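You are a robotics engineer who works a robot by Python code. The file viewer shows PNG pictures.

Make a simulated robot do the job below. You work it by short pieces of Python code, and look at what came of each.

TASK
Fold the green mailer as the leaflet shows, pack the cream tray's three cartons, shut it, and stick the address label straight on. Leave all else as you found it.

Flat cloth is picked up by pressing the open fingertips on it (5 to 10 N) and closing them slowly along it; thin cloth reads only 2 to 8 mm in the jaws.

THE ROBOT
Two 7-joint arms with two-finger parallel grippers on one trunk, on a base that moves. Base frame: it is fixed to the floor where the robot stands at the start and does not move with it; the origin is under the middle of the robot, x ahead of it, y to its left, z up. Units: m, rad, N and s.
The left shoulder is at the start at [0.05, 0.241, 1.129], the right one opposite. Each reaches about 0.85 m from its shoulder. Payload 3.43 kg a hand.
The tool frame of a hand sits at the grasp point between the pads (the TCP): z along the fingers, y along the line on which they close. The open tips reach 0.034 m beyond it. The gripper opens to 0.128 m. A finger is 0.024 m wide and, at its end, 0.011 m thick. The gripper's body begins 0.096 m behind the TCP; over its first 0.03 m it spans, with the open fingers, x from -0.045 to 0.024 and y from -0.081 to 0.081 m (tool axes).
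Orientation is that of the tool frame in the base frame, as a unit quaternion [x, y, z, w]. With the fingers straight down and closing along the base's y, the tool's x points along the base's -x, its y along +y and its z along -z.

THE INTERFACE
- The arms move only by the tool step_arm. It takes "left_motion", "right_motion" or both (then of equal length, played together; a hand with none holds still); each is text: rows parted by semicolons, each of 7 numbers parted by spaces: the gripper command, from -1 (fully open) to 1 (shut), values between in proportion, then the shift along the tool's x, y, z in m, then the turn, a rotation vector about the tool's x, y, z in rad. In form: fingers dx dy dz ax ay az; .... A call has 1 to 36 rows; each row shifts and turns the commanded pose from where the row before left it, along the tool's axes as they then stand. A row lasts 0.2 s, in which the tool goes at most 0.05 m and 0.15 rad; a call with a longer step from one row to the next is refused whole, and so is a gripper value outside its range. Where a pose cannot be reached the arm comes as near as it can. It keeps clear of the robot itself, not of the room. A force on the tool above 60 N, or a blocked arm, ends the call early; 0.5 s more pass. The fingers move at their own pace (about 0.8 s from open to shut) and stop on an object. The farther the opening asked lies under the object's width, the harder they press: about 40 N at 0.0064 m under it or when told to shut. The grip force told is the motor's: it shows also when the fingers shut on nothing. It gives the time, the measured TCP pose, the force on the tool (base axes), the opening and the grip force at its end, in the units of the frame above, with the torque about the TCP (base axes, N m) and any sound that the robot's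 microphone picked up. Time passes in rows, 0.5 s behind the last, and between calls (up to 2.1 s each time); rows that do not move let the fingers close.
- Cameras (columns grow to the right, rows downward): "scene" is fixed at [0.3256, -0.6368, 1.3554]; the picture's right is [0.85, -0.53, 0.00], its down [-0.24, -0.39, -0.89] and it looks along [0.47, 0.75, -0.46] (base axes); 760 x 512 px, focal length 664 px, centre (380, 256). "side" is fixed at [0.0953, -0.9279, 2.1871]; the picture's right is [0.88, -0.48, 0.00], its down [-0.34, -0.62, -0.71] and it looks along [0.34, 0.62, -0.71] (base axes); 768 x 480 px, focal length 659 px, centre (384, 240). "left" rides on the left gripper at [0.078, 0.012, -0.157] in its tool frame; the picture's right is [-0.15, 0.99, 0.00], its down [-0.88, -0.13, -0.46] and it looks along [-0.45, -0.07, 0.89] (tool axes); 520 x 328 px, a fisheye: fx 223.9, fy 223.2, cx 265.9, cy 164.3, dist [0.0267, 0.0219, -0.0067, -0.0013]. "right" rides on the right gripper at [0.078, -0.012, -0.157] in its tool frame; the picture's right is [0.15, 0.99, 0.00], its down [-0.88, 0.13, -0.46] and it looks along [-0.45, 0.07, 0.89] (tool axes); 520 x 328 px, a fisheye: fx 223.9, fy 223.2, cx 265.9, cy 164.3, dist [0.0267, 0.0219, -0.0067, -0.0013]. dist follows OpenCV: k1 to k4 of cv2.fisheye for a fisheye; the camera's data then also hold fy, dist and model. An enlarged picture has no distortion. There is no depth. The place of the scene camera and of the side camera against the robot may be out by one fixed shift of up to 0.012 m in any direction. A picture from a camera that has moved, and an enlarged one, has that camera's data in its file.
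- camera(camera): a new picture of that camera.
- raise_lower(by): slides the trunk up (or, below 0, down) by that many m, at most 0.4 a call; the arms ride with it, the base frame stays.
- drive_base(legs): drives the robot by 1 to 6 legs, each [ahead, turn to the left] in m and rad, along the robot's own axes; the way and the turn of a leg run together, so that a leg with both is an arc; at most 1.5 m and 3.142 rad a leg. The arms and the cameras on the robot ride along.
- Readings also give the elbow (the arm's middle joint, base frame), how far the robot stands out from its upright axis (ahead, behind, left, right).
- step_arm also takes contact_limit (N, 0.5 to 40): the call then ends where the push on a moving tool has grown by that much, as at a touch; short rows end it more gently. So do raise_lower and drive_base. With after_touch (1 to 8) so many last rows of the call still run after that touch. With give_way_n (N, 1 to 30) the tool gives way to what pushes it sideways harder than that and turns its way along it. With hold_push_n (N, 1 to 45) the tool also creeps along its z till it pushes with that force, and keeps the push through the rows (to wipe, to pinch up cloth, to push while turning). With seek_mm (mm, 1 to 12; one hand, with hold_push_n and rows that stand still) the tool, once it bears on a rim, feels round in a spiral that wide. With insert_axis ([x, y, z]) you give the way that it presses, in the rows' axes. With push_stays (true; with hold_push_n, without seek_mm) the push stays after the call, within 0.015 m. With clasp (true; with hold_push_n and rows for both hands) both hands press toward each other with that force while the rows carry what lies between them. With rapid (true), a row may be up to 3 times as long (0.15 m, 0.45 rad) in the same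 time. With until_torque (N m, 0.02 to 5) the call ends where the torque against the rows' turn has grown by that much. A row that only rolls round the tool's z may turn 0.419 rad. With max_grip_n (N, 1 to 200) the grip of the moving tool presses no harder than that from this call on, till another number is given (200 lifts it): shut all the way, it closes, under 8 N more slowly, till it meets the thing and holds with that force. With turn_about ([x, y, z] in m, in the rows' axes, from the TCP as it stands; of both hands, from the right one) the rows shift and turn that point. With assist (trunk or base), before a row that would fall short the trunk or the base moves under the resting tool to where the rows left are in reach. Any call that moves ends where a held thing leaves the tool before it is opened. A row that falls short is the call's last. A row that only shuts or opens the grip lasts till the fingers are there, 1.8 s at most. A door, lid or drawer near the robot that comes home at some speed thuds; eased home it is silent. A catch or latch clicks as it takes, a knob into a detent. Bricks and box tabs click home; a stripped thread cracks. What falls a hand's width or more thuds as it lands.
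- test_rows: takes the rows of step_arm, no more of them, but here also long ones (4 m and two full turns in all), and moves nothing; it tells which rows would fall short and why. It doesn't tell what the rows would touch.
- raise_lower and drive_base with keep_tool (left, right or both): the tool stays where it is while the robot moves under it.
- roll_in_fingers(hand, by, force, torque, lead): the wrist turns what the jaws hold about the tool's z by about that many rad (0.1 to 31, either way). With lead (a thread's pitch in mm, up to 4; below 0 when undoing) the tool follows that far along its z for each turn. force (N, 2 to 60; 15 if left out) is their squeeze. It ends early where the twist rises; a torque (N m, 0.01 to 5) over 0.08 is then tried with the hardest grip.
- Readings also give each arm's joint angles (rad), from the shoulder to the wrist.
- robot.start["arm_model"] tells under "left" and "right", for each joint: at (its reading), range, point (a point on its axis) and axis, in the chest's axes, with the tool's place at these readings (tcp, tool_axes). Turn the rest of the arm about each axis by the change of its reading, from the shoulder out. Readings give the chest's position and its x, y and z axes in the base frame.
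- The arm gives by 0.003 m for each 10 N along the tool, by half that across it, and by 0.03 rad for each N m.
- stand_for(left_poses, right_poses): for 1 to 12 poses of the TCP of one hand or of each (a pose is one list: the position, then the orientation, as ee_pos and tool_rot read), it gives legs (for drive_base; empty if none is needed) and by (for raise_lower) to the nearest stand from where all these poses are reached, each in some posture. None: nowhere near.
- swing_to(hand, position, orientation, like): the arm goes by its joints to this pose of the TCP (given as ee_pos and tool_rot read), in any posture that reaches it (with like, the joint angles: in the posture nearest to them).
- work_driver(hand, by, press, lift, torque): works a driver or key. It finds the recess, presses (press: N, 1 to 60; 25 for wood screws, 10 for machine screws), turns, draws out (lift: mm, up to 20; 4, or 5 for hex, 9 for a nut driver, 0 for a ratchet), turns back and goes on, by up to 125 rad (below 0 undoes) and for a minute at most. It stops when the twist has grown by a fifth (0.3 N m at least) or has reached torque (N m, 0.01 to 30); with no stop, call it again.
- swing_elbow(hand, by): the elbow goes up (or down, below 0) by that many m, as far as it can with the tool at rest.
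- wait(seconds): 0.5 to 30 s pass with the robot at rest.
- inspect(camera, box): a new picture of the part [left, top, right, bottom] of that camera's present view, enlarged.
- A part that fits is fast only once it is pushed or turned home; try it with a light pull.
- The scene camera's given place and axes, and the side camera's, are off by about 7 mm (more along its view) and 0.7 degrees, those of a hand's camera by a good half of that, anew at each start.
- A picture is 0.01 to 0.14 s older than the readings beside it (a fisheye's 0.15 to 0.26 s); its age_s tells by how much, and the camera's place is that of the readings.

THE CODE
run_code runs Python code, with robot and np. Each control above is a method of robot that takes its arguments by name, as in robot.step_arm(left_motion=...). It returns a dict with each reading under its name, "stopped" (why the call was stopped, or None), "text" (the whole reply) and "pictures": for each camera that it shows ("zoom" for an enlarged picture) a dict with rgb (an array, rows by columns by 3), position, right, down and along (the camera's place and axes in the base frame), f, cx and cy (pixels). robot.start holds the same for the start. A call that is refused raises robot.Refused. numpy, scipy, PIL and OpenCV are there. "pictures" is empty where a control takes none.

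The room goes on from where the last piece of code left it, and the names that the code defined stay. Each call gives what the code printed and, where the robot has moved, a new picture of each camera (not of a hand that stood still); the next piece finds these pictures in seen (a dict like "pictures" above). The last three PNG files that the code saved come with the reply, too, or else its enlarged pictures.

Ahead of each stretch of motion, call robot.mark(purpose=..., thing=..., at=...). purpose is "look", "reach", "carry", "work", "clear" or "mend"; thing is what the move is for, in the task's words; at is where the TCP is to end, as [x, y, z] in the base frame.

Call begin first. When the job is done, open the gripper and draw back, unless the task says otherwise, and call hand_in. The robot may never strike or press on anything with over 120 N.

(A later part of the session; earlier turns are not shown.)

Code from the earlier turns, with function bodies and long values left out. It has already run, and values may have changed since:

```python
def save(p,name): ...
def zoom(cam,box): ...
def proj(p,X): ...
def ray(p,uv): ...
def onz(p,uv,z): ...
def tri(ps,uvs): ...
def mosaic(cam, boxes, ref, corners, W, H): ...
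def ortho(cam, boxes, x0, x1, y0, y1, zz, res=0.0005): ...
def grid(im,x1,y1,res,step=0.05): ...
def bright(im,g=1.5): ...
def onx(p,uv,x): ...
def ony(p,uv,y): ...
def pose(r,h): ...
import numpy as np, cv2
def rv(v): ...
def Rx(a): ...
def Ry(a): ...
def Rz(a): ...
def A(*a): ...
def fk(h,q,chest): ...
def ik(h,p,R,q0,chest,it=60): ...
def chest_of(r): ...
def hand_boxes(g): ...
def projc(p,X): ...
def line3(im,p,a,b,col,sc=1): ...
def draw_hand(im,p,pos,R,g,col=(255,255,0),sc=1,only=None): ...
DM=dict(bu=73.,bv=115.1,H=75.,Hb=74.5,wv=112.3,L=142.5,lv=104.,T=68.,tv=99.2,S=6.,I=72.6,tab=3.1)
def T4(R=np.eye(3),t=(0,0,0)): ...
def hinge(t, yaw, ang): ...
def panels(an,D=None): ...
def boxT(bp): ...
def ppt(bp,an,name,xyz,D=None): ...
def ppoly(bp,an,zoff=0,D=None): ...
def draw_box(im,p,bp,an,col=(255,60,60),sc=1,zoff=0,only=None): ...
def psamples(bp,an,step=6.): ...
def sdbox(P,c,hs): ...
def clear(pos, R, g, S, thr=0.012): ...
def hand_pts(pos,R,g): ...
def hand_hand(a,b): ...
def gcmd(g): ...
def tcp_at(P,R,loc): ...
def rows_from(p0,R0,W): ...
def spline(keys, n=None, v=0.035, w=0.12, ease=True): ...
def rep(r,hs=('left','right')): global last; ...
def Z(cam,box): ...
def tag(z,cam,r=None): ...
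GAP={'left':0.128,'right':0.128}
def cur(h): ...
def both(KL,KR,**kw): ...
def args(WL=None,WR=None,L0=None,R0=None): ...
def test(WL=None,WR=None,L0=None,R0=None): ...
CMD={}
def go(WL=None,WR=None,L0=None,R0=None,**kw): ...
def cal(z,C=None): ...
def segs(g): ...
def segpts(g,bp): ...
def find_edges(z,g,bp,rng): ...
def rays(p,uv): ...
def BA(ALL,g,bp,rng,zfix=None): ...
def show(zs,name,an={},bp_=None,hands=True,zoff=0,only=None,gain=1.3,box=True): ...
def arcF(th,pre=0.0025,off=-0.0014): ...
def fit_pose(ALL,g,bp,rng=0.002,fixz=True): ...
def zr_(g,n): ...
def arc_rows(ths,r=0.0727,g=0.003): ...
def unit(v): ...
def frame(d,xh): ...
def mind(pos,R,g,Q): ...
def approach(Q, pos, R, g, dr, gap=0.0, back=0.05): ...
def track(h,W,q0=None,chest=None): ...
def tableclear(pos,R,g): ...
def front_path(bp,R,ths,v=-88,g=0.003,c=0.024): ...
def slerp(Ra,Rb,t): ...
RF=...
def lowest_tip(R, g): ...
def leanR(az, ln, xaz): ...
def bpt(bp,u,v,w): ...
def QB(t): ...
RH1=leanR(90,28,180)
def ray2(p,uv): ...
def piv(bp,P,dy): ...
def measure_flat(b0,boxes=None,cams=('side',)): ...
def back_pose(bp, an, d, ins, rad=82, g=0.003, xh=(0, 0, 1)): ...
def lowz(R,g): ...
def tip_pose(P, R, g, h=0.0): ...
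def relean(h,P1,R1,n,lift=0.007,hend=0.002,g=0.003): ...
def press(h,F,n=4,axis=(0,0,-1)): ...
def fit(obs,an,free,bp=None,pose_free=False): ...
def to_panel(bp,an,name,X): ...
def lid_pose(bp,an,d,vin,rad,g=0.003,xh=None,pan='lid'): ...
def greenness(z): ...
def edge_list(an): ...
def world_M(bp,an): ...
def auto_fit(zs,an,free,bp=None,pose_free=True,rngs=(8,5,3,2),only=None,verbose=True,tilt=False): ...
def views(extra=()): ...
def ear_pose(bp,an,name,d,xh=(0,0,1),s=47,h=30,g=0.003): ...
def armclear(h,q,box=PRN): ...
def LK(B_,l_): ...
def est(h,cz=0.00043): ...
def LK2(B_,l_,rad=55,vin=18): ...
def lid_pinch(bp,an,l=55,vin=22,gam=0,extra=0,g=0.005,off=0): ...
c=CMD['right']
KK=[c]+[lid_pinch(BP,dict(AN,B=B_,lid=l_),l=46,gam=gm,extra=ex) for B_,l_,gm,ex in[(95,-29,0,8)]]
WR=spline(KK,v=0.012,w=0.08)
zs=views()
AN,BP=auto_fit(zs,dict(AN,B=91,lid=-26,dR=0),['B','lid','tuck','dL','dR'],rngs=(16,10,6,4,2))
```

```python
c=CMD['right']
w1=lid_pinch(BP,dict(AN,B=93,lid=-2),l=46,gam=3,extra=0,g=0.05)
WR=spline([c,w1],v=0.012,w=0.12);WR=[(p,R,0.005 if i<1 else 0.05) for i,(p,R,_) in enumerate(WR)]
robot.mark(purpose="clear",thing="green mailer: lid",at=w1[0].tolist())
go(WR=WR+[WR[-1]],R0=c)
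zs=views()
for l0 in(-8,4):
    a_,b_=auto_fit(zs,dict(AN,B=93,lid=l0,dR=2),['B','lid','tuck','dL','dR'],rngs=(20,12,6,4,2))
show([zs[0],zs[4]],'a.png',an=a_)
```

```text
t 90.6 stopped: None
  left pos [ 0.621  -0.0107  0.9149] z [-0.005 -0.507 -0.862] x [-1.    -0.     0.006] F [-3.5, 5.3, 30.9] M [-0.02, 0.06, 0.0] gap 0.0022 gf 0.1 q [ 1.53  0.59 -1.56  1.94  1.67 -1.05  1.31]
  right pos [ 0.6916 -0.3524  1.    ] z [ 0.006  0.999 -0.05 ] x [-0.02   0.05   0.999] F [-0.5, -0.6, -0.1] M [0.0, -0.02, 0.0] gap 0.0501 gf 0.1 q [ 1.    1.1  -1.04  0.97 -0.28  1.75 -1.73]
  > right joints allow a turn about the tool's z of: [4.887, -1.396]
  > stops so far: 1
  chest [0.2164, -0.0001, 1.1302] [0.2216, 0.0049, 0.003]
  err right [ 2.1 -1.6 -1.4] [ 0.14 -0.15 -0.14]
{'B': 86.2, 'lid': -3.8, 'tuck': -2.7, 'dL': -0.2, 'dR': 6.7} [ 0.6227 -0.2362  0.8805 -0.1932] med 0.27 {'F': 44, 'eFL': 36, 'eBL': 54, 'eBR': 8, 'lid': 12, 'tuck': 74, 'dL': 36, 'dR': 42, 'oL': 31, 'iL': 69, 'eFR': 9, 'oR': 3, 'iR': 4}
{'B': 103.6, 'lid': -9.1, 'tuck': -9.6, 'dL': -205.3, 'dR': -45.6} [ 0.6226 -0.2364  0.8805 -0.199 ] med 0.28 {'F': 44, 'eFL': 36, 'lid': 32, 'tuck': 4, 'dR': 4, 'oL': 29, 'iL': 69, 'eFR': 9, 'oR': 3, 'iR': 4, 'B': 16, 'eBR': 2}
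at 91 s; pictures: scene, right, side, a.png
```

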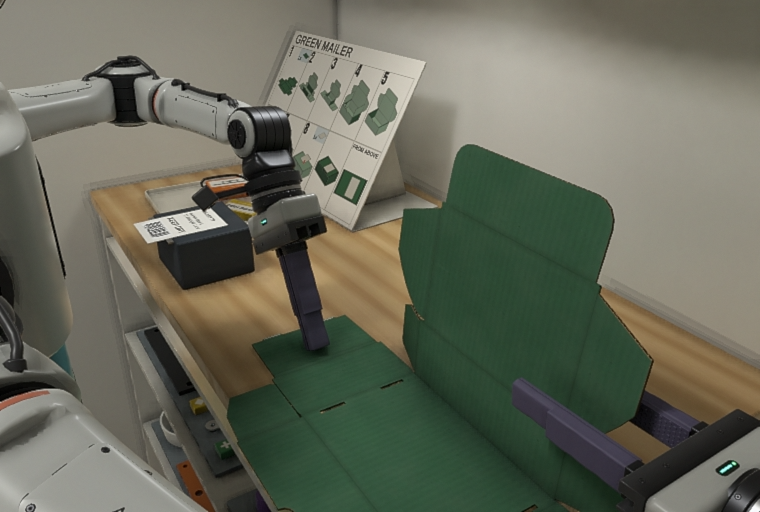

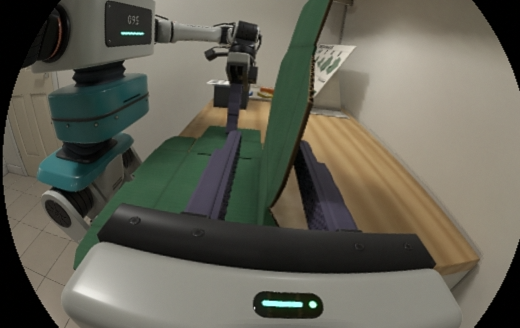

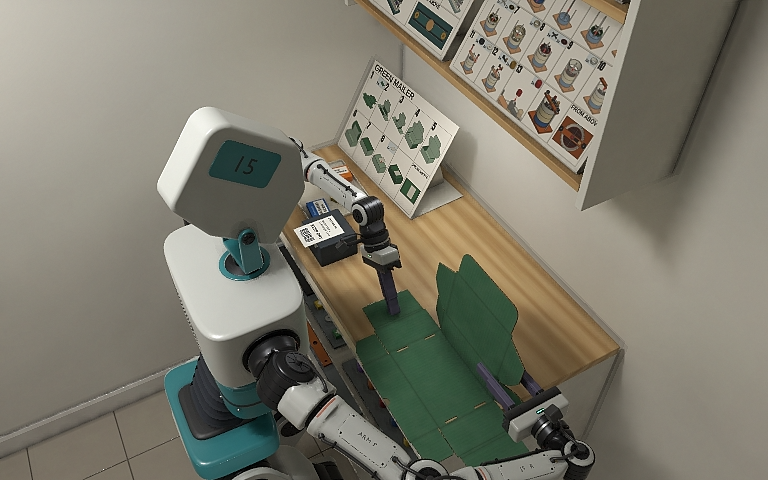

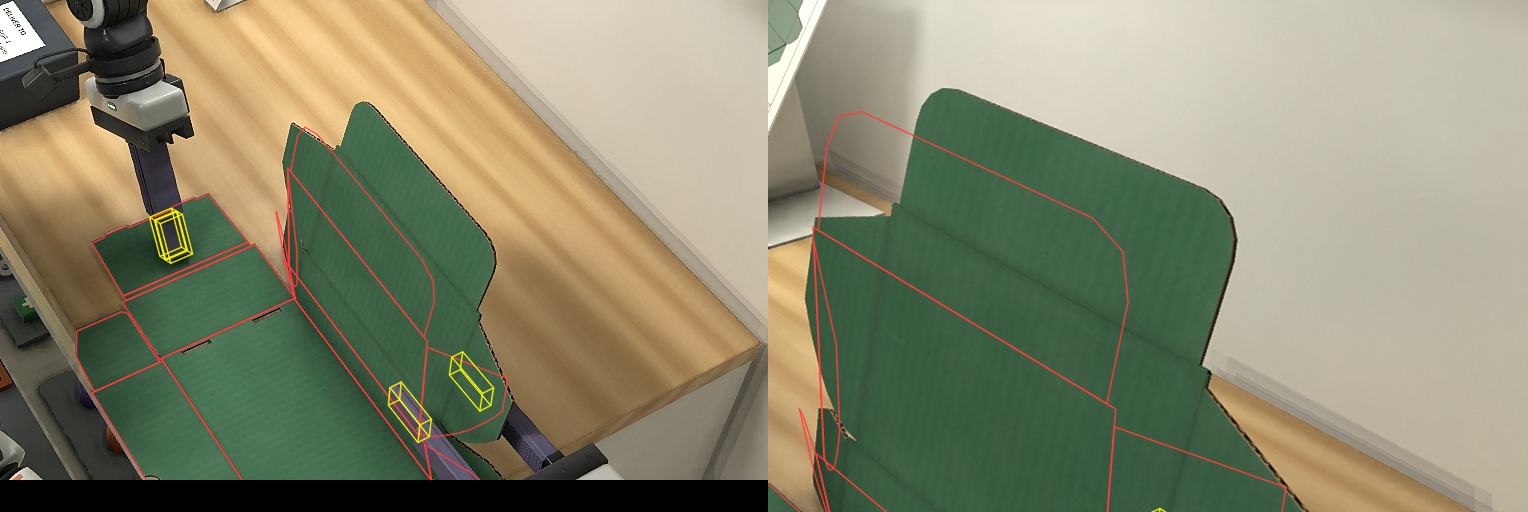

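```python
AN,BP=auto_fit(zs,dict(AN,B=86.2,lid=-3.8,dR=6.7,dL=0),['B','lid','tuck','dL','dR'],rngs=(4,2))
def front_path2(bp,R,ths,v=-85,g=0.003,c=0.018):
    W=[];d=R[:,2];dxz=unit(A(d[0],0,d[2]));lean=np.degrees(np.arcsin(dxz[0]));up=A(-dxz[2],0,dxz[0]);hy=np.hypot(d[0],d[2])
    for th in ths:
        an=dict(F=th);S=psamples(bp,an,3.);Q=np.vstack([S['F'],S['eFR']])
        t=np.radians(th);n=Rz(bp[3])@A(np.sin(t),0,np.cos(t))
        if th<90-lean:
            tip=ppt(bp,an,'F',(DM['H'],-v,0))+d*c/hy;p=approach(Q,tcp_at(tip,R,(0,0,0.034)),R,g,up)
        else:
            tip=ppt(bp,an,'F',(DM['H']-c*1000,-v,0))-up*0.014*max(0,1-(th-90+lean)/90)-n*0.004+A(0,d[1]*c/hy,0)
            p=approach(Q,tcp_at(tip,R,(0,0,0.034)),R,g,n,back=0.03)
        W.append((p,R,g))
    return W
THS=[0,8,18,30,42,54,66,78,90,102,114,126,138]
WF=front_path2(BP,RF,THS)
print([round(tableclear(*w)*1000) for w in WF]);print(np.array([w[0] for w in WF]).round(4))
preF=(WF[0][0]+A(-0.005,0,-0.005),RF,0.003)
c=cur('right');S=psamples(BP,AN,5.)
k1=(c[0]+A(-0.004,-0.06,0),c[1],0.05);k2=(c[0]+A(-0.035,-0.108,-0.004),slerp(c[1],RF,0.2),0.05)
k3=(A(0.53,-0.43,0.955),slerp(c[1],RF,0.75),0.003);k4=(A(0.462,-0.355,0.915),slerp(c[1],RF,0.97),0.003)
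WR=spline([c,k1,k2,k3,k4,preF],v=0.036)
i0=next(i for i,w in enumerate(WR) if w[2]<0.049);WR=[(p,R,0.05 if i<i0 else 0.003) for i,(p,R,_) in enumerate(WR)]
print(len(WR),[[float(x[0]) for x in clear(*w,S,0.03)[:1]] for w in WR]);print([round(tableclear(*w)*1000) for w in WR])
HB=tip_pose(bpt(BP,14,42,1.5),RH1,0.003,0.003);L0=est('left');cl_=cur('left')
WL=spline([L0,(cl_[0]+A(0,-0.006,0.014),cl_[1],0.003),(HB[0]+A(0,0.012,0.012),RH1,0.003),HB],n=len(WR))
print([[float(x[0]) for x in clear(*w,{k:S[k] for k in('B','lid','dL','eBL')},0.04)[:1]] for w in WL][::3])
print([hand_hand(w,HB)[0] for w in WF],clear(*HB,{k:v for k,v in psamples(BP,dict(F=140),5.).items() if k in('F','eFL')},0.04)[:2])
t_=test(WL+[HB]*len(WF),WR+WF,L0=L0)
```

```text
{'B': 86.2, 'lid': -3.8, 'tuck': -2.7, 'dL': -0.1, 'dR': 6.6} [ 0.6227 -0.2362  0.8805 -0.1978] med 0.27 {'F': 44, 'eFL': 36, 'eBL': 54, 'eBR': 8, 'lid': 12, 'tuck': 74, 'dL': 36, 'dR': 42, 'oL': 31, 'iL': 69, 'eFR': 9, 'oR': 3, 'iR': 4}
[11, 10, 8, 13, 15, 23, 30, 35, 39, 41, 41, 37, 33]
[[ 0.459  -0.3273  0.8772]
 [ 0.4597 -0.3273  0.8873]
 [ 0.4625 -0.3273  0.8997]
 [ 0.4687 -0.3273  0.9136]
 [ 0.4776 -0.3274  0.9259]
 [ 0.4889 -0.3274  0.936 ]
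 [ 0.4991 -0.3275  0.9429]
 [ 0.5091 -0.3275  0.9481]
 [ 0.52   -0.3275  0.9519]
 [ 0.5322 -0.3276  0.9539]
 [ 0.5453 -0.3276  0.9535]
 [ 0.5586 -0.3276  0.9501]
 [ 0.5695 -0.3277  0.9456]]
17 [[8.3], [8.8], [9.2], [7.3], [23.1], [], [], [], [], [], [], [], [19.3], [5.3], [-3.8], [1.9], [6.9]]
[107, 107, 106, 106, 106, 105, 98, 90, 80, 69, 57, 41, 23, 21, 13, 15, 16]
[[], [], [], [31.3], [23.8], [20.7]]
[175, 173, 169, 164, 158, 151, 145, 140, 134, 127, 120, 112, 105] [(np.float64(16.4), 'fin+1', 'F'), (np.float64(16.4), 'tip+1', 'F')]
TEST: right hand would fall short: row 4 (row 4: joint 6 at its end (1 is at the shoulder); short by 0.021 m and 0.07 rad; another posture of the arm reaches the last pose; with assist the robot looks for a place from which the rows are in reach)
at 91 s; pictures: scene, side
```

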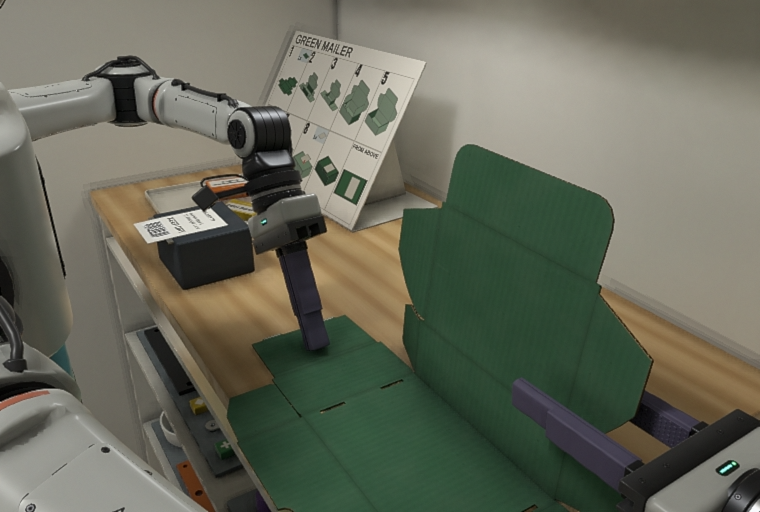

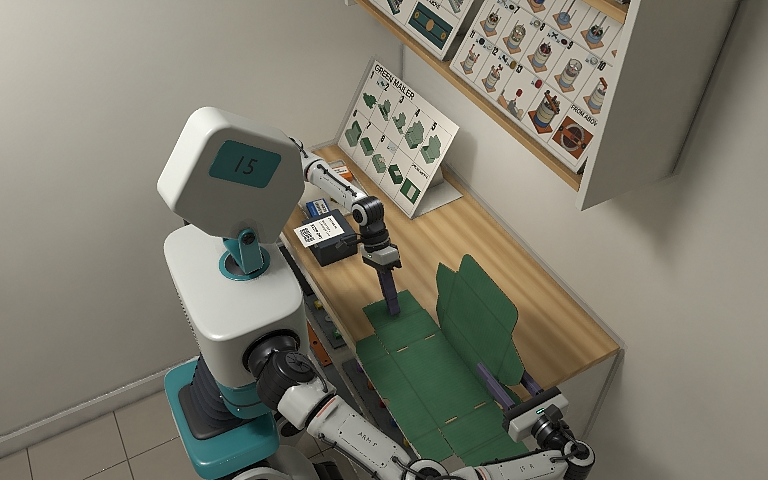

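```python
k1=(c[0]+A(-0.003,-0.058,0),Rz(-8)@c[1],0.05);k2=(c[0]+A(-0.02,-0.108,-0.004),Rz(-17)@slerp(c[1],RF,0.1),0.05)
k3=(A(0.53,-0.43,0.955),slerp(Rz(-12)@c[1],RF,0.75),0.003);k4=(A(0.448,-0.365,0.925),slerp(c[1],RF,0.97),0.003);k5=(preF[0]+A(-0.012,-0.010,0.008),RF,0.003)
WR=spline([c,k1,k2,k3,k4,k5,preF],v=0.036)
i0=next(i for i,w in enumerate(WR) if w[2]<0.049);WR=[(p,R,0.05 if i<i0 else 0.003) for i,(p,R,_) in enumerate(WR)]
print(len(WR),i0,[[float(x[0]) for x in clear(*w,S,0.03)[:1]] for w in WR]);print([round(tableclear(*w)*1000) for w in WR])
WL=spline([L0,(cl_[0]+A(0,-0.006,0.014),cl_[1],0.003),(HB[0]+A(0,0.012,0.012),RH1,0.003),HB],n=len(WR))
t_=test(WL+[HB]*len(WF),WR+WF,L0=L0)
```

```text
19 5 [[8.8], [11.0], [14.0], [18.6], [], [], [], [], [], [], [], [], [], [27.0], [21.4], [13.4], [8.8], [11.6], [6.9]]
[107, 107, 107, 106, 105, 106, 100, 93, 85, 77, 68, 59, 48, 33, 36, 32, 27, 23, 16]
TEST: every row is in reach
at 91 s; pictures: scene, side
```

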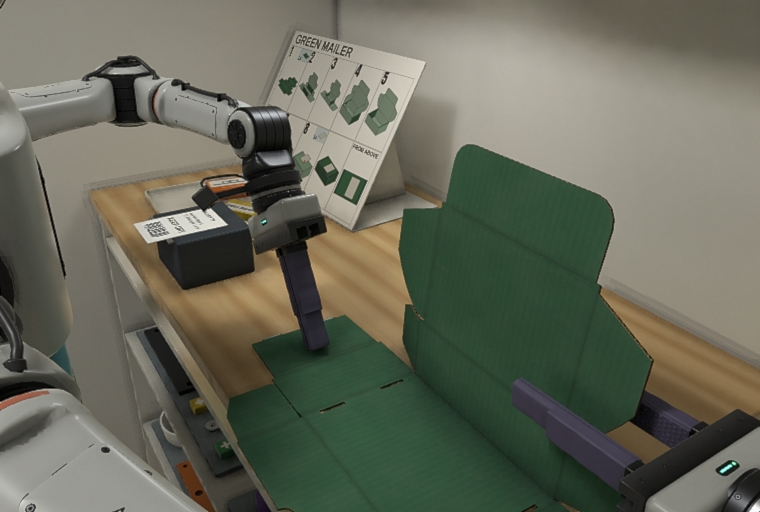

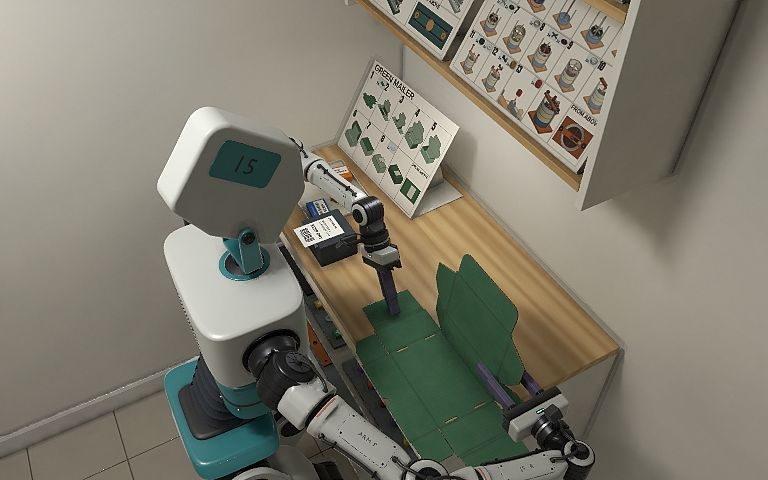

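```python
WL=spline([L0,(cl_[0]+A(0,0,0.005),cl_[1],0.003),(cl_[0]+A(0,-0.02,0.018),cl_[1],0.003),(HB[0]+A(0,0.015,0.014),RH1,0.003),HB],n=len(WR))
robot.mark(purpose="reach",thing="green mailer: under the front wall",at=preF[0].tolist())
go(WL,WR,L0=L0)
press('left',26)
zs=views()
AN,BP=auto_fit(zs,AN,['B','lid','tuck','dL','dR','eBR','eBL'],rngs=(8,4,2))
show([zs[1],Z('right',[200,80,380,230])],'a.png',an=AN)
print(clear(*cur('right'),psamples(BP,AN,3.),0.02)[:3])
```

```text
t 95.6 stopped: None
  left pos [ 0.6353 -0.1769  0.9185] z [-0.012 -0.453 -0.891] x [-1.     0.003  0.012] F [0.1, 2.4, 6.5] M [0.07, 0.0, 0.0] gap 0.0031 gf 0.1 q [ 1.57  0.01 -1.57  1.45  1.65 -1.1   1.42]
  right pos [ 0.4527 -0.3284  0.874 ] z [ 0.395  0.662 -0.636] x [-0.678  0.678  0.285] F [0.6, 0.3, -0.1] M [-0.02, 0.0, 0.01] gap 0.0018 gf 0.0 q [ 1.23  2.22 -1.84  2.32 -0.7   0.74 -2.84]
  > left joints allow a turn about the tool's z of: [4.363, -1.571]
  > right joints allow a turn about the tool's z of: [6.283, -0.524]
  > stops so far: 1
  chest [0.22, 0.0003, 1.1287] [0.2216, 0.0049, 0.003]
  err left [-1.6  1.4 -2.4] [ 1.04  0.67 -0.17]
  err right [-1.3 -1.1  1.8] [-0.27  0.12  0.42]
t 96.5 stopped: None
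  left pos [ 0.636  -0.1774  0.9166] z [-0.007 -0.461 -0.888] x [-1.    -0.     0.008] F [-1.2, 7.5, 25.3] M [0.11, -0.01, -0.02] gap 0.0027 gf 0.1 q [ 1.56  0.02 -1.57  1.46  1.64 -1.09  1.42]
  right pos [ 0.4521 -0.3276  0.8744] z [ 0.396  0.664 -0.635] x [-0.678  0.678  0.286] F [0.3, -0.1, 0.4] M [-0.06, 0.01, 0.0] gap 0.0018 gf 0.1 q [ 1.23  2.22 -1.85  2.32 -0.7   0.74 -2.84]
  > left joints allow a turn about the tool's z of: [4.363, -1.571]
  > stops so far: 1
  chest [0.2176, 0.001, 1.1281] [0.2216, 0.0049, 0.003]
{'B': 85.8, 'lid': -3.3, 'tuck': -2.8, 'dL': -0.5, 'dR': 7.0, 'eBR': -22.7, 'eBL': -23.0} [ 0.6232 -0.2377  0.8805 -0.0931] med 0.28 {'F': 42, 'eFL': 36, 'eBL': 48, 'eBR': 26, 'lid': 13, 'tuck': 74, 'dL': 36, 'dR': 42, 'oL': 6, 'iL': 65, 'eFR': 10, 'oR': 7, 'iR': 21}
[(np.float64(7.8), 'tip+1', 'F'), (np.float64(11.9), 'fin+1', 'F'), (np.float64(18.0), 'fin+1', 'eFR')]
at 97 s; pictures: scene, right, left, side, a.png
```

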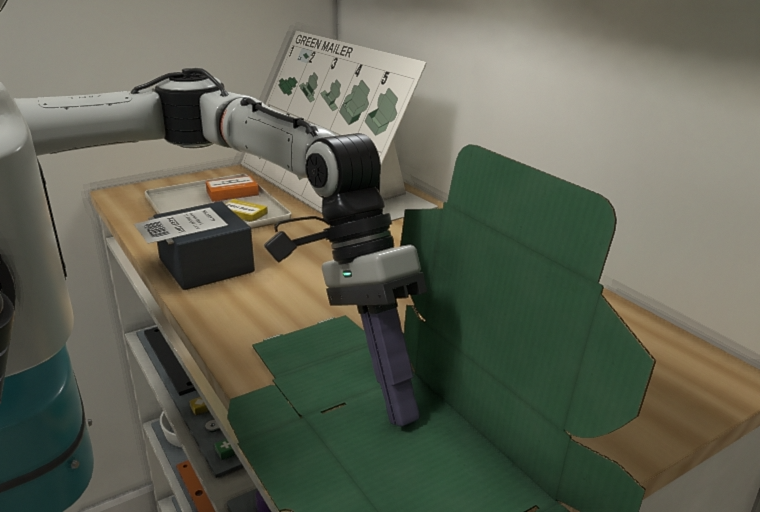

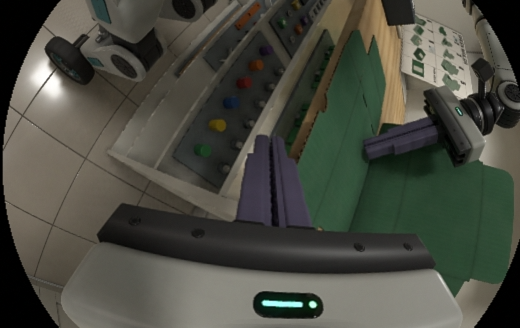

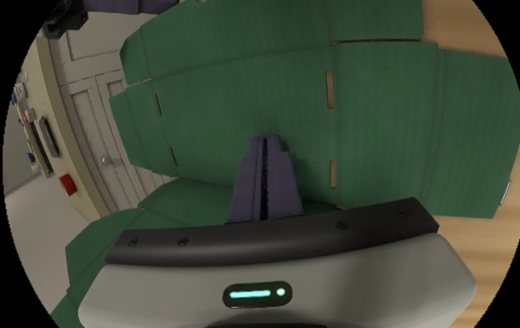

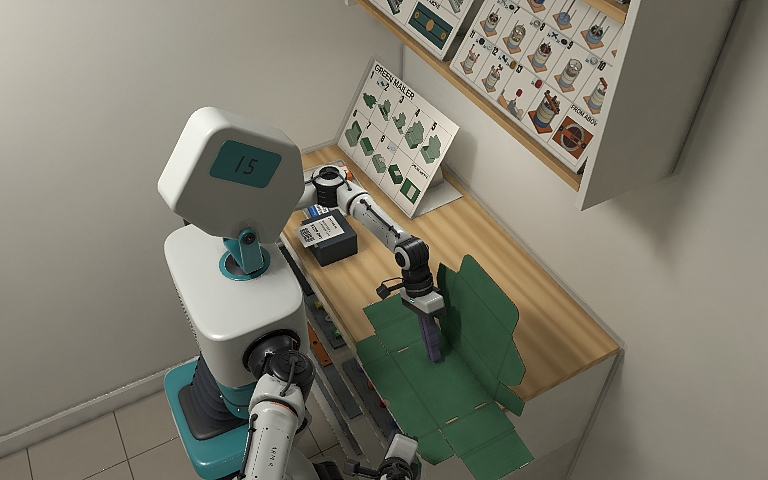

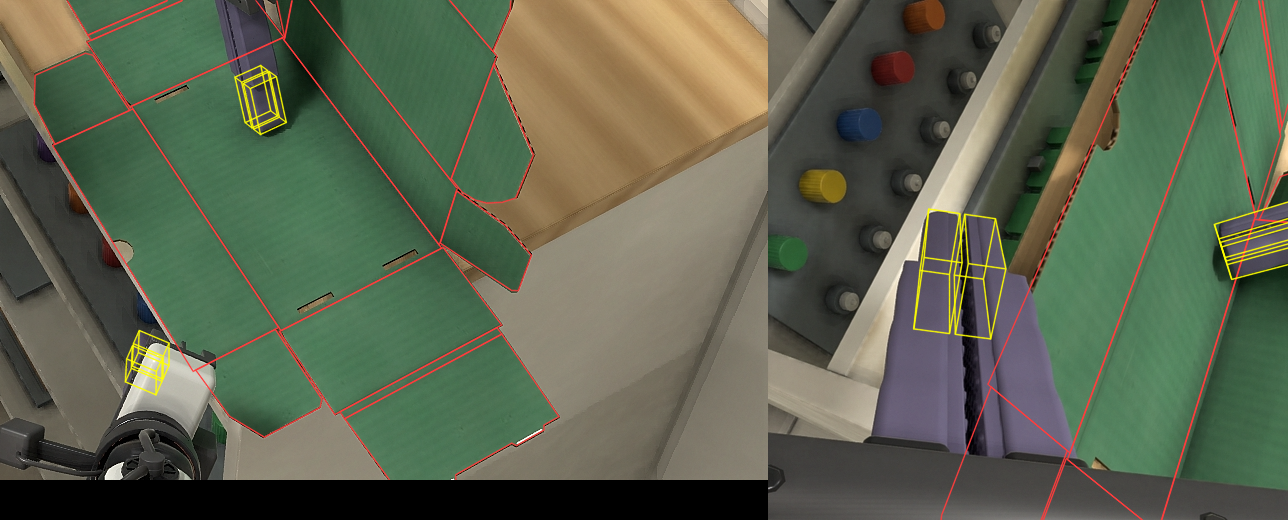

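```python
WF=front_path2(BP,RF,THS,c=0.020)
WF=[(p+A(0.001 if 0<i<5 else 0,0,0),R,g_) for i,(p,R,g_) in enumerate(WF)]
print([round(tableclear(*w)*1000) for w in WF])
WB=spline([cur('right')]+WF[:8],v=0.012)
robot.mark(purpose="work",thing="green mailer: fold the front wall",at=WF[-1][0].tolist())
go(WR=WB)
zs=views([Z('left',[60,0,420,150])])
AN,BP=auto_fit(zs,dict(AN,F=76),['F','eFL','eFR'],rngs=(14,8,4,2))
show([zs[1],zs[3]],'a.png',an=AN)
```

```text
[9, 7, 5, 10, 12, 21, 28, 33, 37, 39, 39, 35, 31]
t 98.9 stopped: None
  left pos [ 0.6369 -0.1788  0.9156] z [-0.004 -0.464 -0.886] x [-1.    -0.004  0.007] F [-0.3, 6.2, 24.4] M [0.11, 0.03, 0.06] gap 0.0027 gf 0.0 q [ 1.56  0.02 -1.57  1.46  1.64 -1.09  1.43]
  right pos [ 0.5073 -0.3283  0.946 ] z [ 0.402  0.662 -0.633] x [-0.671  0.683  0.289] F [-4.5, -2.1, -1.3] M [-0.05, 0.12, 0.02] gap 0.0014 gf 0.0 q [ 1.2   2.14 -1.49  2.3  -0.66  0.83 -2.54]
  > right joints allow a turn about the tool's z of: [6.283, -0.698]
  > stops so far: 1
  chest [0.2174, 0.0006, 1.1279] [0.2216, 0.0049, 0.003]
  err right [-3.2 -1.  -0.2] [ 0.04  0.12 -0.13]
{'F': 69.6, 'eFL': 0.5, 'eFR': -1.2} [ 0.6245 -0.2388  0.8805  0.5446] med 0.33 {'eBL': 45, 'eBR': 26, 'lid': 13, 'tuck': 75, 'dL': 36, 'dR': 54, 'iL': 69, 'oR': 14, 'iR': 45, 'base': 11, 'oL': 9, 'F': 21, 'eFL': 5, 'eFR': 12}
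at 99 s; pictures: scene, right, side, a.png
```

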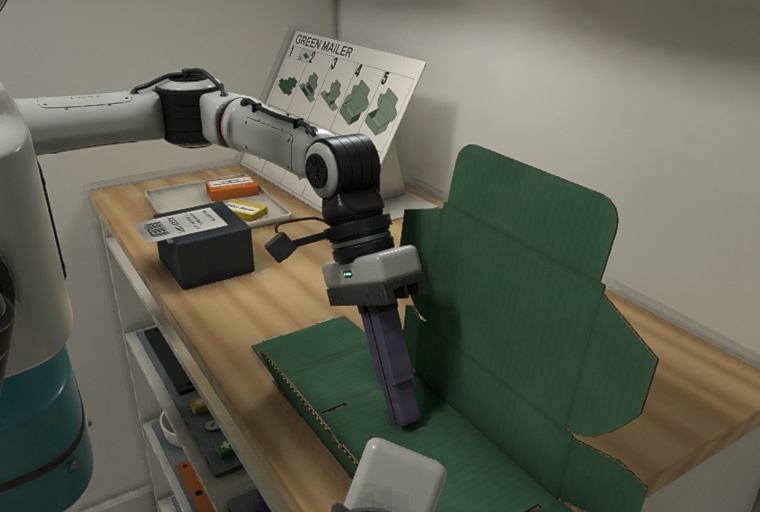

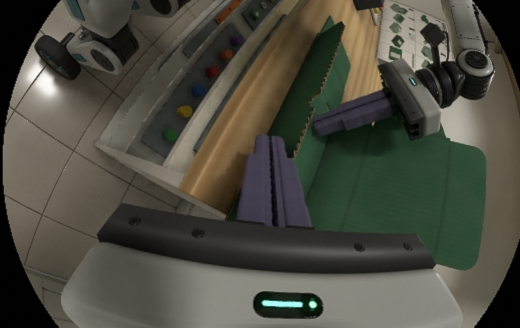

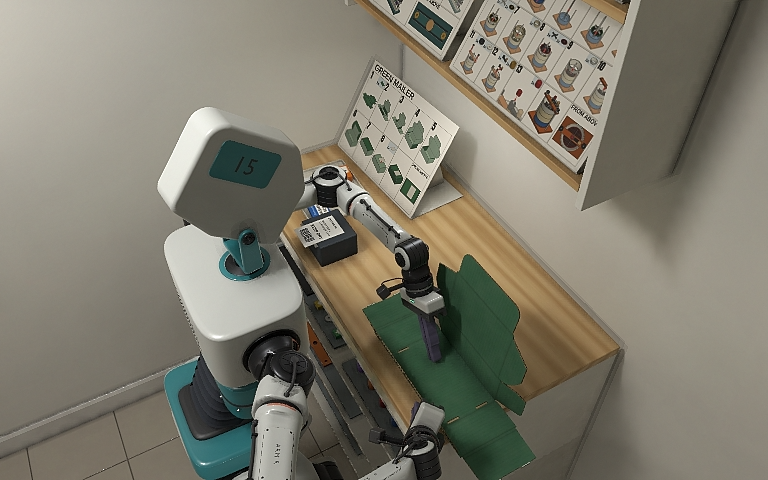

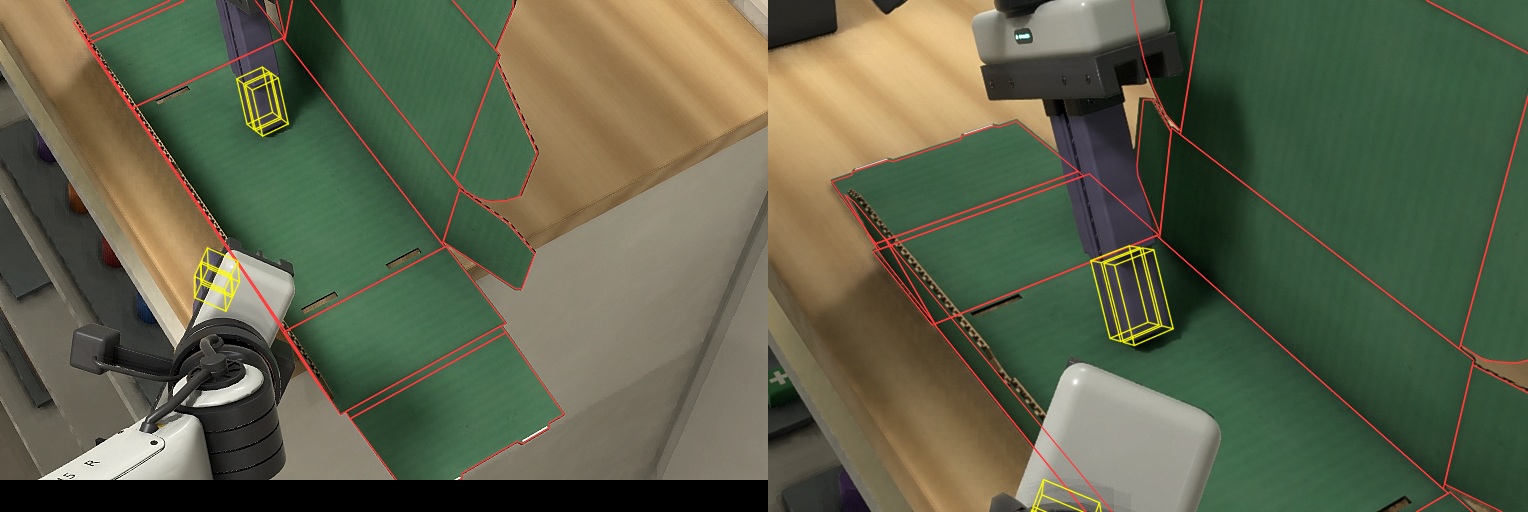

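```python
WF=front_path2(BP,RF,[90,102,114,126,138],c=0.018)
c=CMD['right']
WB=spline([c]+WF,v=0.012)
go(WR=WB+[WB[-1]],R0=c)
zs=views([Z('left',[40,0,420,170]),Z('right',[230,20,400,230])])
AN,BP=auto_fit(zs,dict(AN,F=132,eFL=0,eFR=0),['F','eFL','eFR'],rngs=(12,8,4,2))
show([zs[1],zs[3]],'a.png',an=AN)
```

```text
t 100.6 stopped: None
  left pos [ 0.6379 -0.1799  0.9154] z [ 0.001 -0.47  -0.883] x [-1.    -0.006  0.001] F [2.9, 2.8, 24.0] M [-0.02, -0.1, 0.11] gap 0.0022 gf 0.1 q [ 1.56  0.02 -1.57  1.46  1.63 -1.08  1.43]
  right pos [ 0.5701 -0.3292  0.9466] z [ 0.398  0.668 -0.629] x [-0.676  0.677  0.291] F [-4.1, 1.3, 0.7] M [0.02, 0.11, 0.05] gap 0.0025 gf 0.4 q [ 1.15  1.92 -1.38  2.15 -0.71  0.81 -2.42]
  > right joints allow a turn about the tool's z of: [6.283, -0.698]
  > stops so far: 1
  chest [0.2175, 0.0007, 1.128] [0.2216, 0.0049, 0.003]
  err right [-2.2  1.5  1. ] [0.3  0.06 0.26]
{'F': 137.7, 'eFL': -7.8, 'eFR': -5.7} [ 0.6279 -0.241   0.8805  2.1097] med 0.5 {'base': 98, 'F': 93, 'eFL': 21, 'eBL': 32, 'eBR': 28, 'lid': 12, 'tuck': 74, 'dL': 36, 'dR': 54, 'oL': 41, 'iL': 82, 'oR': 16, 'iR': 26, 'eFR': 5}
at 101 s; pictures: scene, right, side, a.png
```

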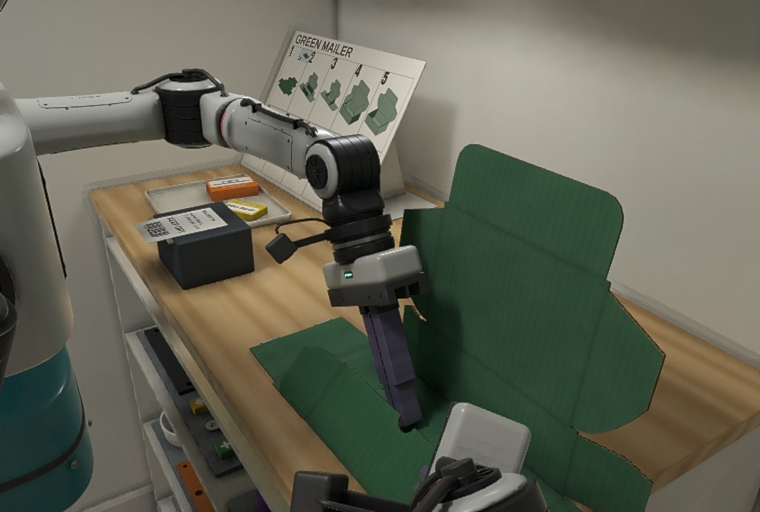

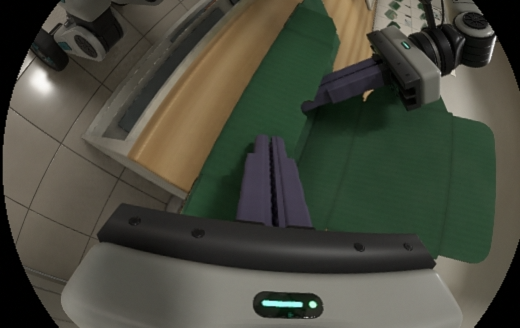

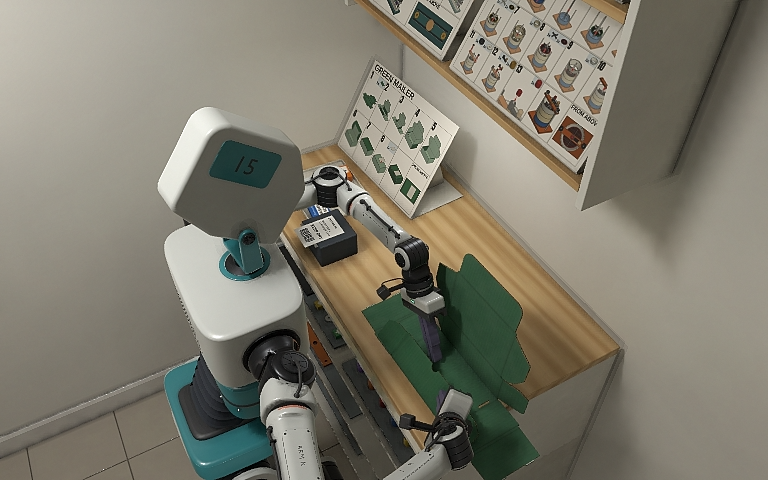

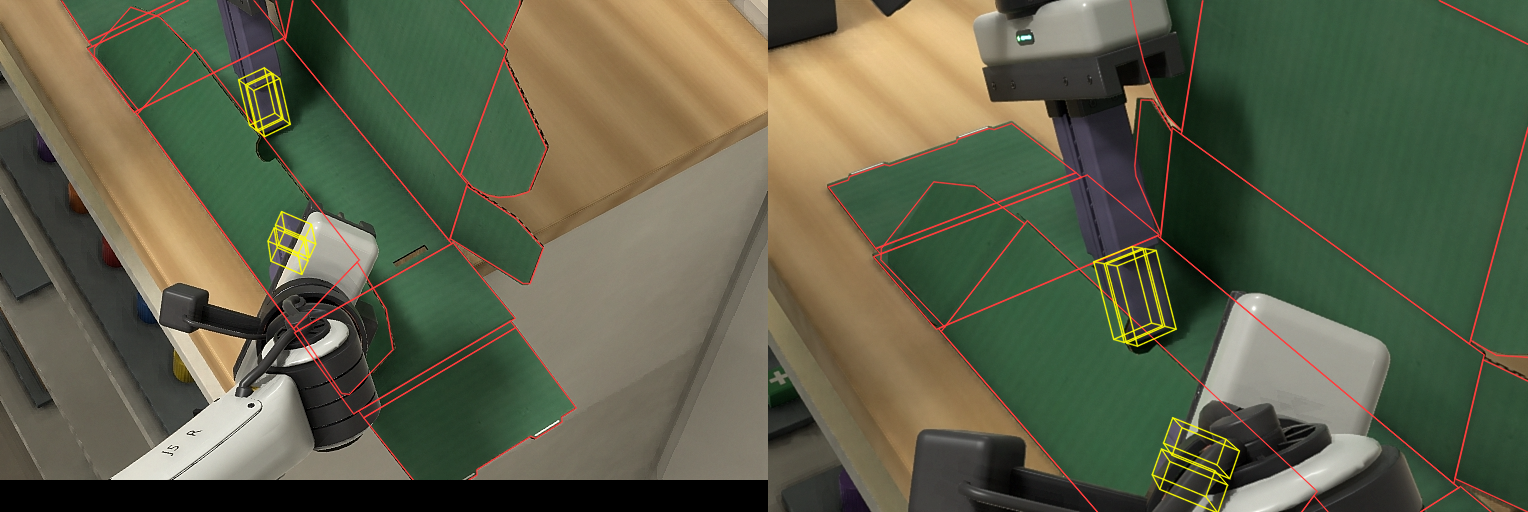

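```python
import inspect as _I
np.set_printoptions(suppress=True,linewidth=160)
for n,(M,pl) in panels({}).items():
    print(n,'o',M[:3,3].round(1),'x',M[:3,0].round(2),'y',M[:3,1].round(2),'z',M[:3,2].round(2),np.round(pl,1).tolist())
print(hand_boxes(0.003))
zs=[Z('side',[345,215,605,480]),Z('scene',[220,100,760,512])]
show(zs,'a.png',an=AN,bp_=BP)
show(zs,'b.png',box=False,hands=False)
```

```text
base o [0. 0. 0.] x [1. 0. 0.] y [0. 1. 0.] z [0. 0. 1.] [[-71.7, -113.2], [71.7, -113.2], [71.7, 113.2], [-71.7, 113.2]]
F o [-71.7   0.    0. ] x [-1.  0.  0.] y [-0. -1.  0.] z [0. 0. 1.] [[0.0, -110.3], [72.7, -110.3], [72.7, 110.3], [0.0, 110.3]]
B o [71.7  0.   0. ] x [1. 0. 0.] y [0. 1. 0.] z [0. 0. 1.] [[0.0, -110.3], [73.2, -110.3], [73.2, 110.3], [0.0, 110.3]]
eFL o [-71.7 110.3   0. ] x [-0.  1.  0.] y [-1. -0.  0.] z [0. 0. 1.] [[0.0, 3.0], [62.5, 3.0], [67.2, 7.5], [67.2, 54.0], [42.0, 67.5], [0.0, 70.5]]
eFR o [ -71.7 -110.3    0. ] x [-0. -1.  0.] y [ 1. -0.  0.] z [0. 0. 1.] [[0.0, -3.0], [62.5, -3.0], [67.2, -7.5], [67.2, -54.0], [42.0, -67.5], [0.0, -70.5]]
eBL o [ 71.7 110.3   0. ] x [0. 1. 0.] y [-1.  0.  0.] z [0. 0. 1.] [[0.0, -3.0], [62.5, -3.0], [67.2, -7.5], [67.2, -54.0], [42.0, -67.5], [0.0, -70.5]]
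eBR o [  71.7 -110.3    0. ] x [ 0. -1.  0.] y [1. 0. 0.] z [0. 0. 1.] [[0.0, 3.0], [62.5, 3.0], [67.2, 7.5], [67.2, 54.0], [42.0, 67.5], [0.0, 70.5]]
lid o [144.9   0.    0. ] x [1. 0. 0.] y [0. 1. 0.] z [0. 0. 1.] [[0.0, -102.1], [140.0, -102.1], [140.0, 102.1], [0.0, 102.1]]
tuck o [284.9   0.    0. ] x [1. 0. 0.] y [0. 1. 0.] z [0. 0. 1.] [[0.0, -97.5], [42.2, -97.5], [59.2, -90.5], [66.2, -73.5], [66.2, 73.5], [59.2, 90.5], [42.2, 97.5], [0.0, 97.5]]
dL o [144.9 102.1   0. ] x [0. 1. 0.] y [-1.  0.  0.] z [0. 0. 1.] [[0, -2], [15, -5], [30, -15], [41, -26], [54, -44], [64, -62], [64, -110], [0, -132]]
dR o [ 144.9 -102.1    0. ] x [ 0. -1.  0.] y [1. 0. 0.] z [0. 0. 1.] [[0, 2], [15, 5], [30, 15], [41, 26], [54, 44], [64, 62], [64, 110], [0, 132]]
oL o [  0.  113.2   0. ] x [0. 1. 0.] y [-1.  0.  0.] z [0. 0. 1.] [[0.0, -73.0], [73.8, -73.0], [73.8, 73.0], [0.0, 73.0]]
sL o [  0. 187.   0.] x [0. 1. 0.] y [-1.  0.  0.] z [0. 0. 1.] [[0.0, -68.6], [6.0, -68.6], [6.0, 68.6], [0.0, 68.6]]
iL o [  0. 193.   0.] x [0. 1. 0.] y [-1.  0.  0.] z [0. 0. 1.] [[0.0, -68.6], [71.4, -65.4], [71.4, -52.0], [74.4, -50.0], [74.4, -26.0], [71.4, -24.0], [71.4, 24.0], [74.4, 26.0], [74.4, 50.0], [71.4, 52.0], [71.4, 65.4], [0.0, 68.6]]
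oR o [   0.  -113.2    0. ] x [ 0. -1.  0.] y [1. 0. 0.] z [0. 0. 1.] [[0.0, -73.0], [73.8, -73.0], [73.8, 73.0], [0.0, 73.0]]
sR o [   0. -187.    0.] x [ 0. -1.  0.] y [1. 0. 0.] z [0. 0. 1.] [[0.0, -68.6], [6.0, -68.6], [6.0, 68.6], [0.0, 68.6]]
iR o [   0. -193.    0.] x [ 0. -1.  0.] y [1. 0. 0.] z [0. 0. 1.] [[0.0, -68.6], [71.4, -65.4], [71.4, -52.0], [74.4, -50.0], [74.4, -26.0], [71.4, -24.0], [71.4, 24.0], [74.4, 26.0], [74.4, 50.0], [71.4, 52.0], [71.4, 65.4], [0.0, 68.6]]
[('tip+1', array([0.   , 0.007, 0.013]), array([0.012 , 0.0055, 0.021 ])), ('fin+1', array([ 0.   ,  0.01 , -0.052]), array([0.012 , 0.0085, 0.044 ])), ('tip-1', array([ 0.   , -0.007,  0.013]), array([0.012 , 0.0055, 0.021 ])), ('fin-1', array([ 0.   , -0.01 , -0.052]), array([0.012 , 0.0085, 0.044 ])), ('body', array([-0.0105,  0.    , -0.111 ]), array([0.0345, 0.081 , 0.015 ])), ('body2', array([-0.005,  0.   , -0.146]), array([0.042, 0.075, 0.02 ])), ('flange', array([ 0.  ,  0.  , -0.22]), array([0.045, 0.045, 0.055])), ('cam', array([ 0.088,  0.   , -0.172]), array([0.027, 0.033, 0.027]))]
at 101 s; pictures: a.png, b.png
```

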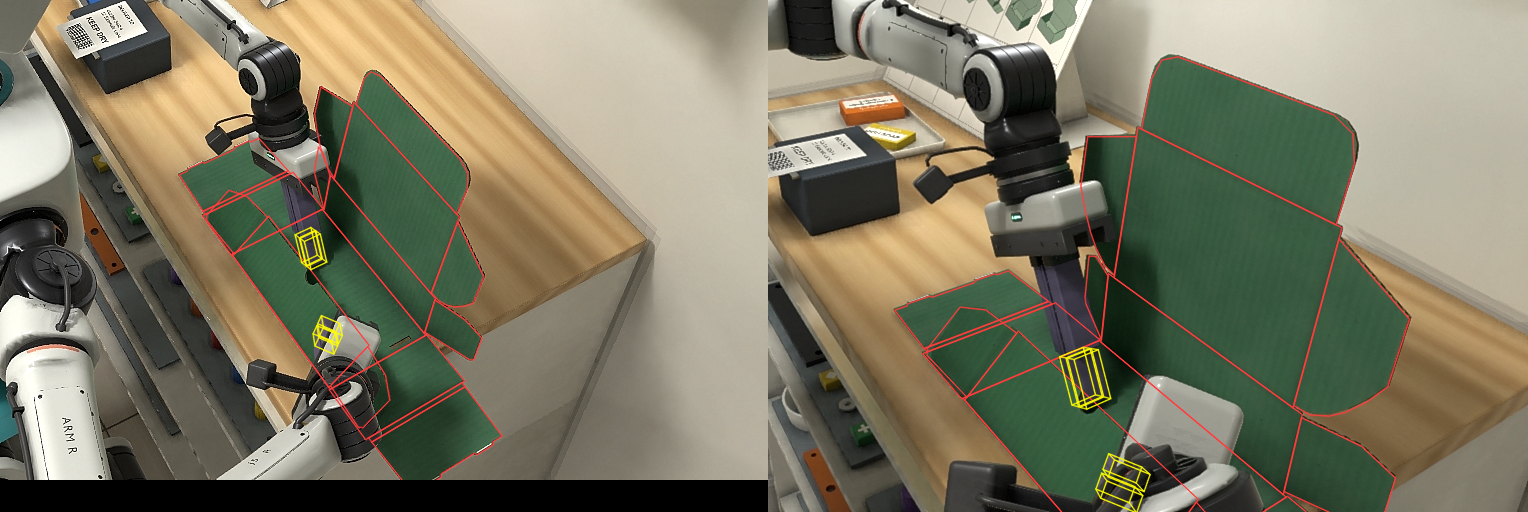

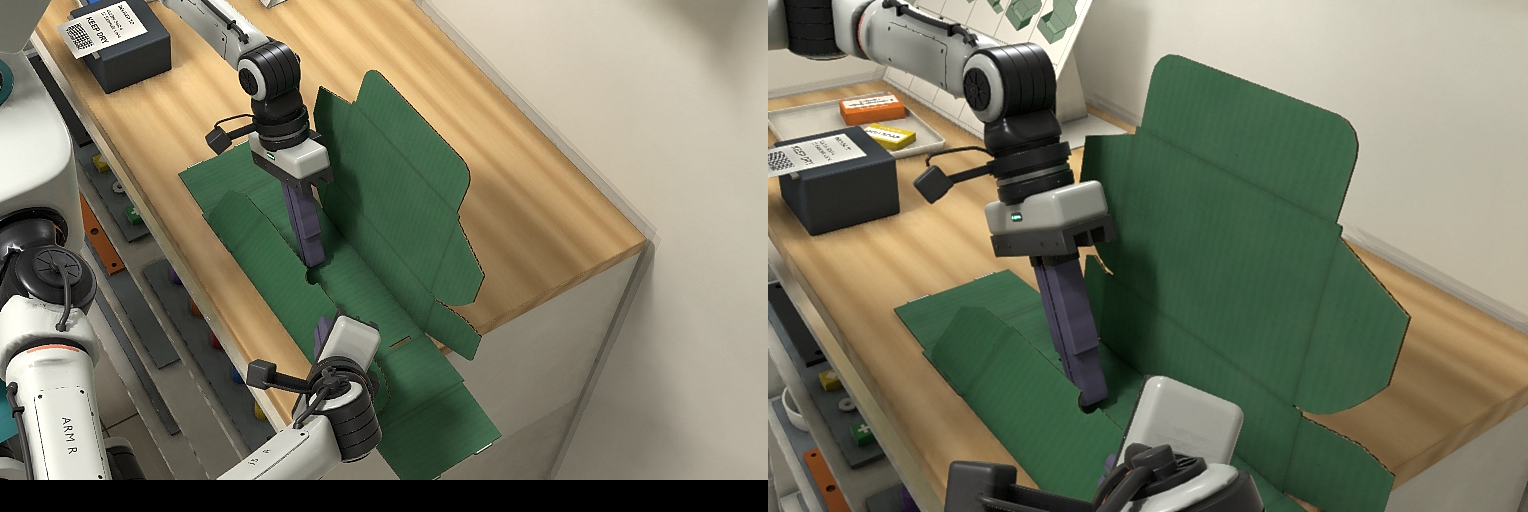

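```python
robot.mark(purpose='work',thing='front wall of the green mailer',at=CMD['right'][0].tolist())
r=rep(robot.wait(seconds=1.0)); r=rep(robot.wait(seconds=2.0))
W=front_path2(BP,RF,[134,128,120,112,104,96,88,80,72])
for w in W: print(w[0].round(4))
print(RF.round(3))
```

```text
t 101.6 stopped: None
  left pos [ 0.6378 -0.1799  0.9154] z [-0.001 -0.47  -0.883] x [-1.    -0.003  0.003] F [2.6, 3.4, 24.0] M [-0.02, -0.1, 0.04] gap 0.0022 gf 0.0 q [ 1.56  0.02 -1.57  1.46  1.63 -1.08  1.43]
  right pos [ 0.5703 -0.3292  0.9466] z [ 0.401  0.666 -0.63 ] x [-0.673  0.68   0.291] F [-4.9, 0.6, 0.6] M [0.02, 0.11, 0.07] gap 0.0019 gf 0.1 q [ 1.15  1.92 -1.38  2.15 -0.71  0.81 -2.42]
  > stops so far: 1
  chest [0.2175, 0.0007, 1.1279] [0.2216, 0.0049, 0.003]
t 103.6 stopped: None
  left pos [ 0.6378 -0.1799  0.9154] z [-0.001 -0.47  -0.883] x [-1.    -0.001  0.002] F [2.6, 2.7, 24.8] M [-0.02, -0.11, 0.02] gap 0.0022 gf 0.2 q [ 1.56  0.02 -1.57  1.46  1.63 -1.08  1.43]
  right pos [ 0.5705 -0.3293  0.9466] z [ 0.4    0.666 -0.629] x [-0.674  0.679  0.29 ] F [-3.7, 0.3, 1.3] M [0.02, 0.09, 0.07] gap 0.0019 gf 0.5 q [ 1.15  1.92 -1.38  2.15 -0.71  0.81 -2.42]
  > stops so far: 1
  chest [0.2176, 0.0007, 1.1279] [0.2216, 0.0049, 0.003]
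[ 0.5748 -0.3341  0.9471]
[ 0.569  -0.3342  0.9495]
[ 0.5602 -0.3345  0.9524]
[ 0.5511 -0.3348  0.954 ]
[ 0.5425 -0.3351  0.9541]
[ 0.5345 -0.3354  0.9532]
[ 0.5262 -0.3356  0.9514]
[ 0.519  -0.3359  0.9488]
[ 0.5121 -0.3361  0.9455]
[[-0.673  0.621  0.402]
 [ 0.682  0.311  0.662]
 [ 0.287  0.72  -0.632]]
at 104 s; pictures: scene, side
```

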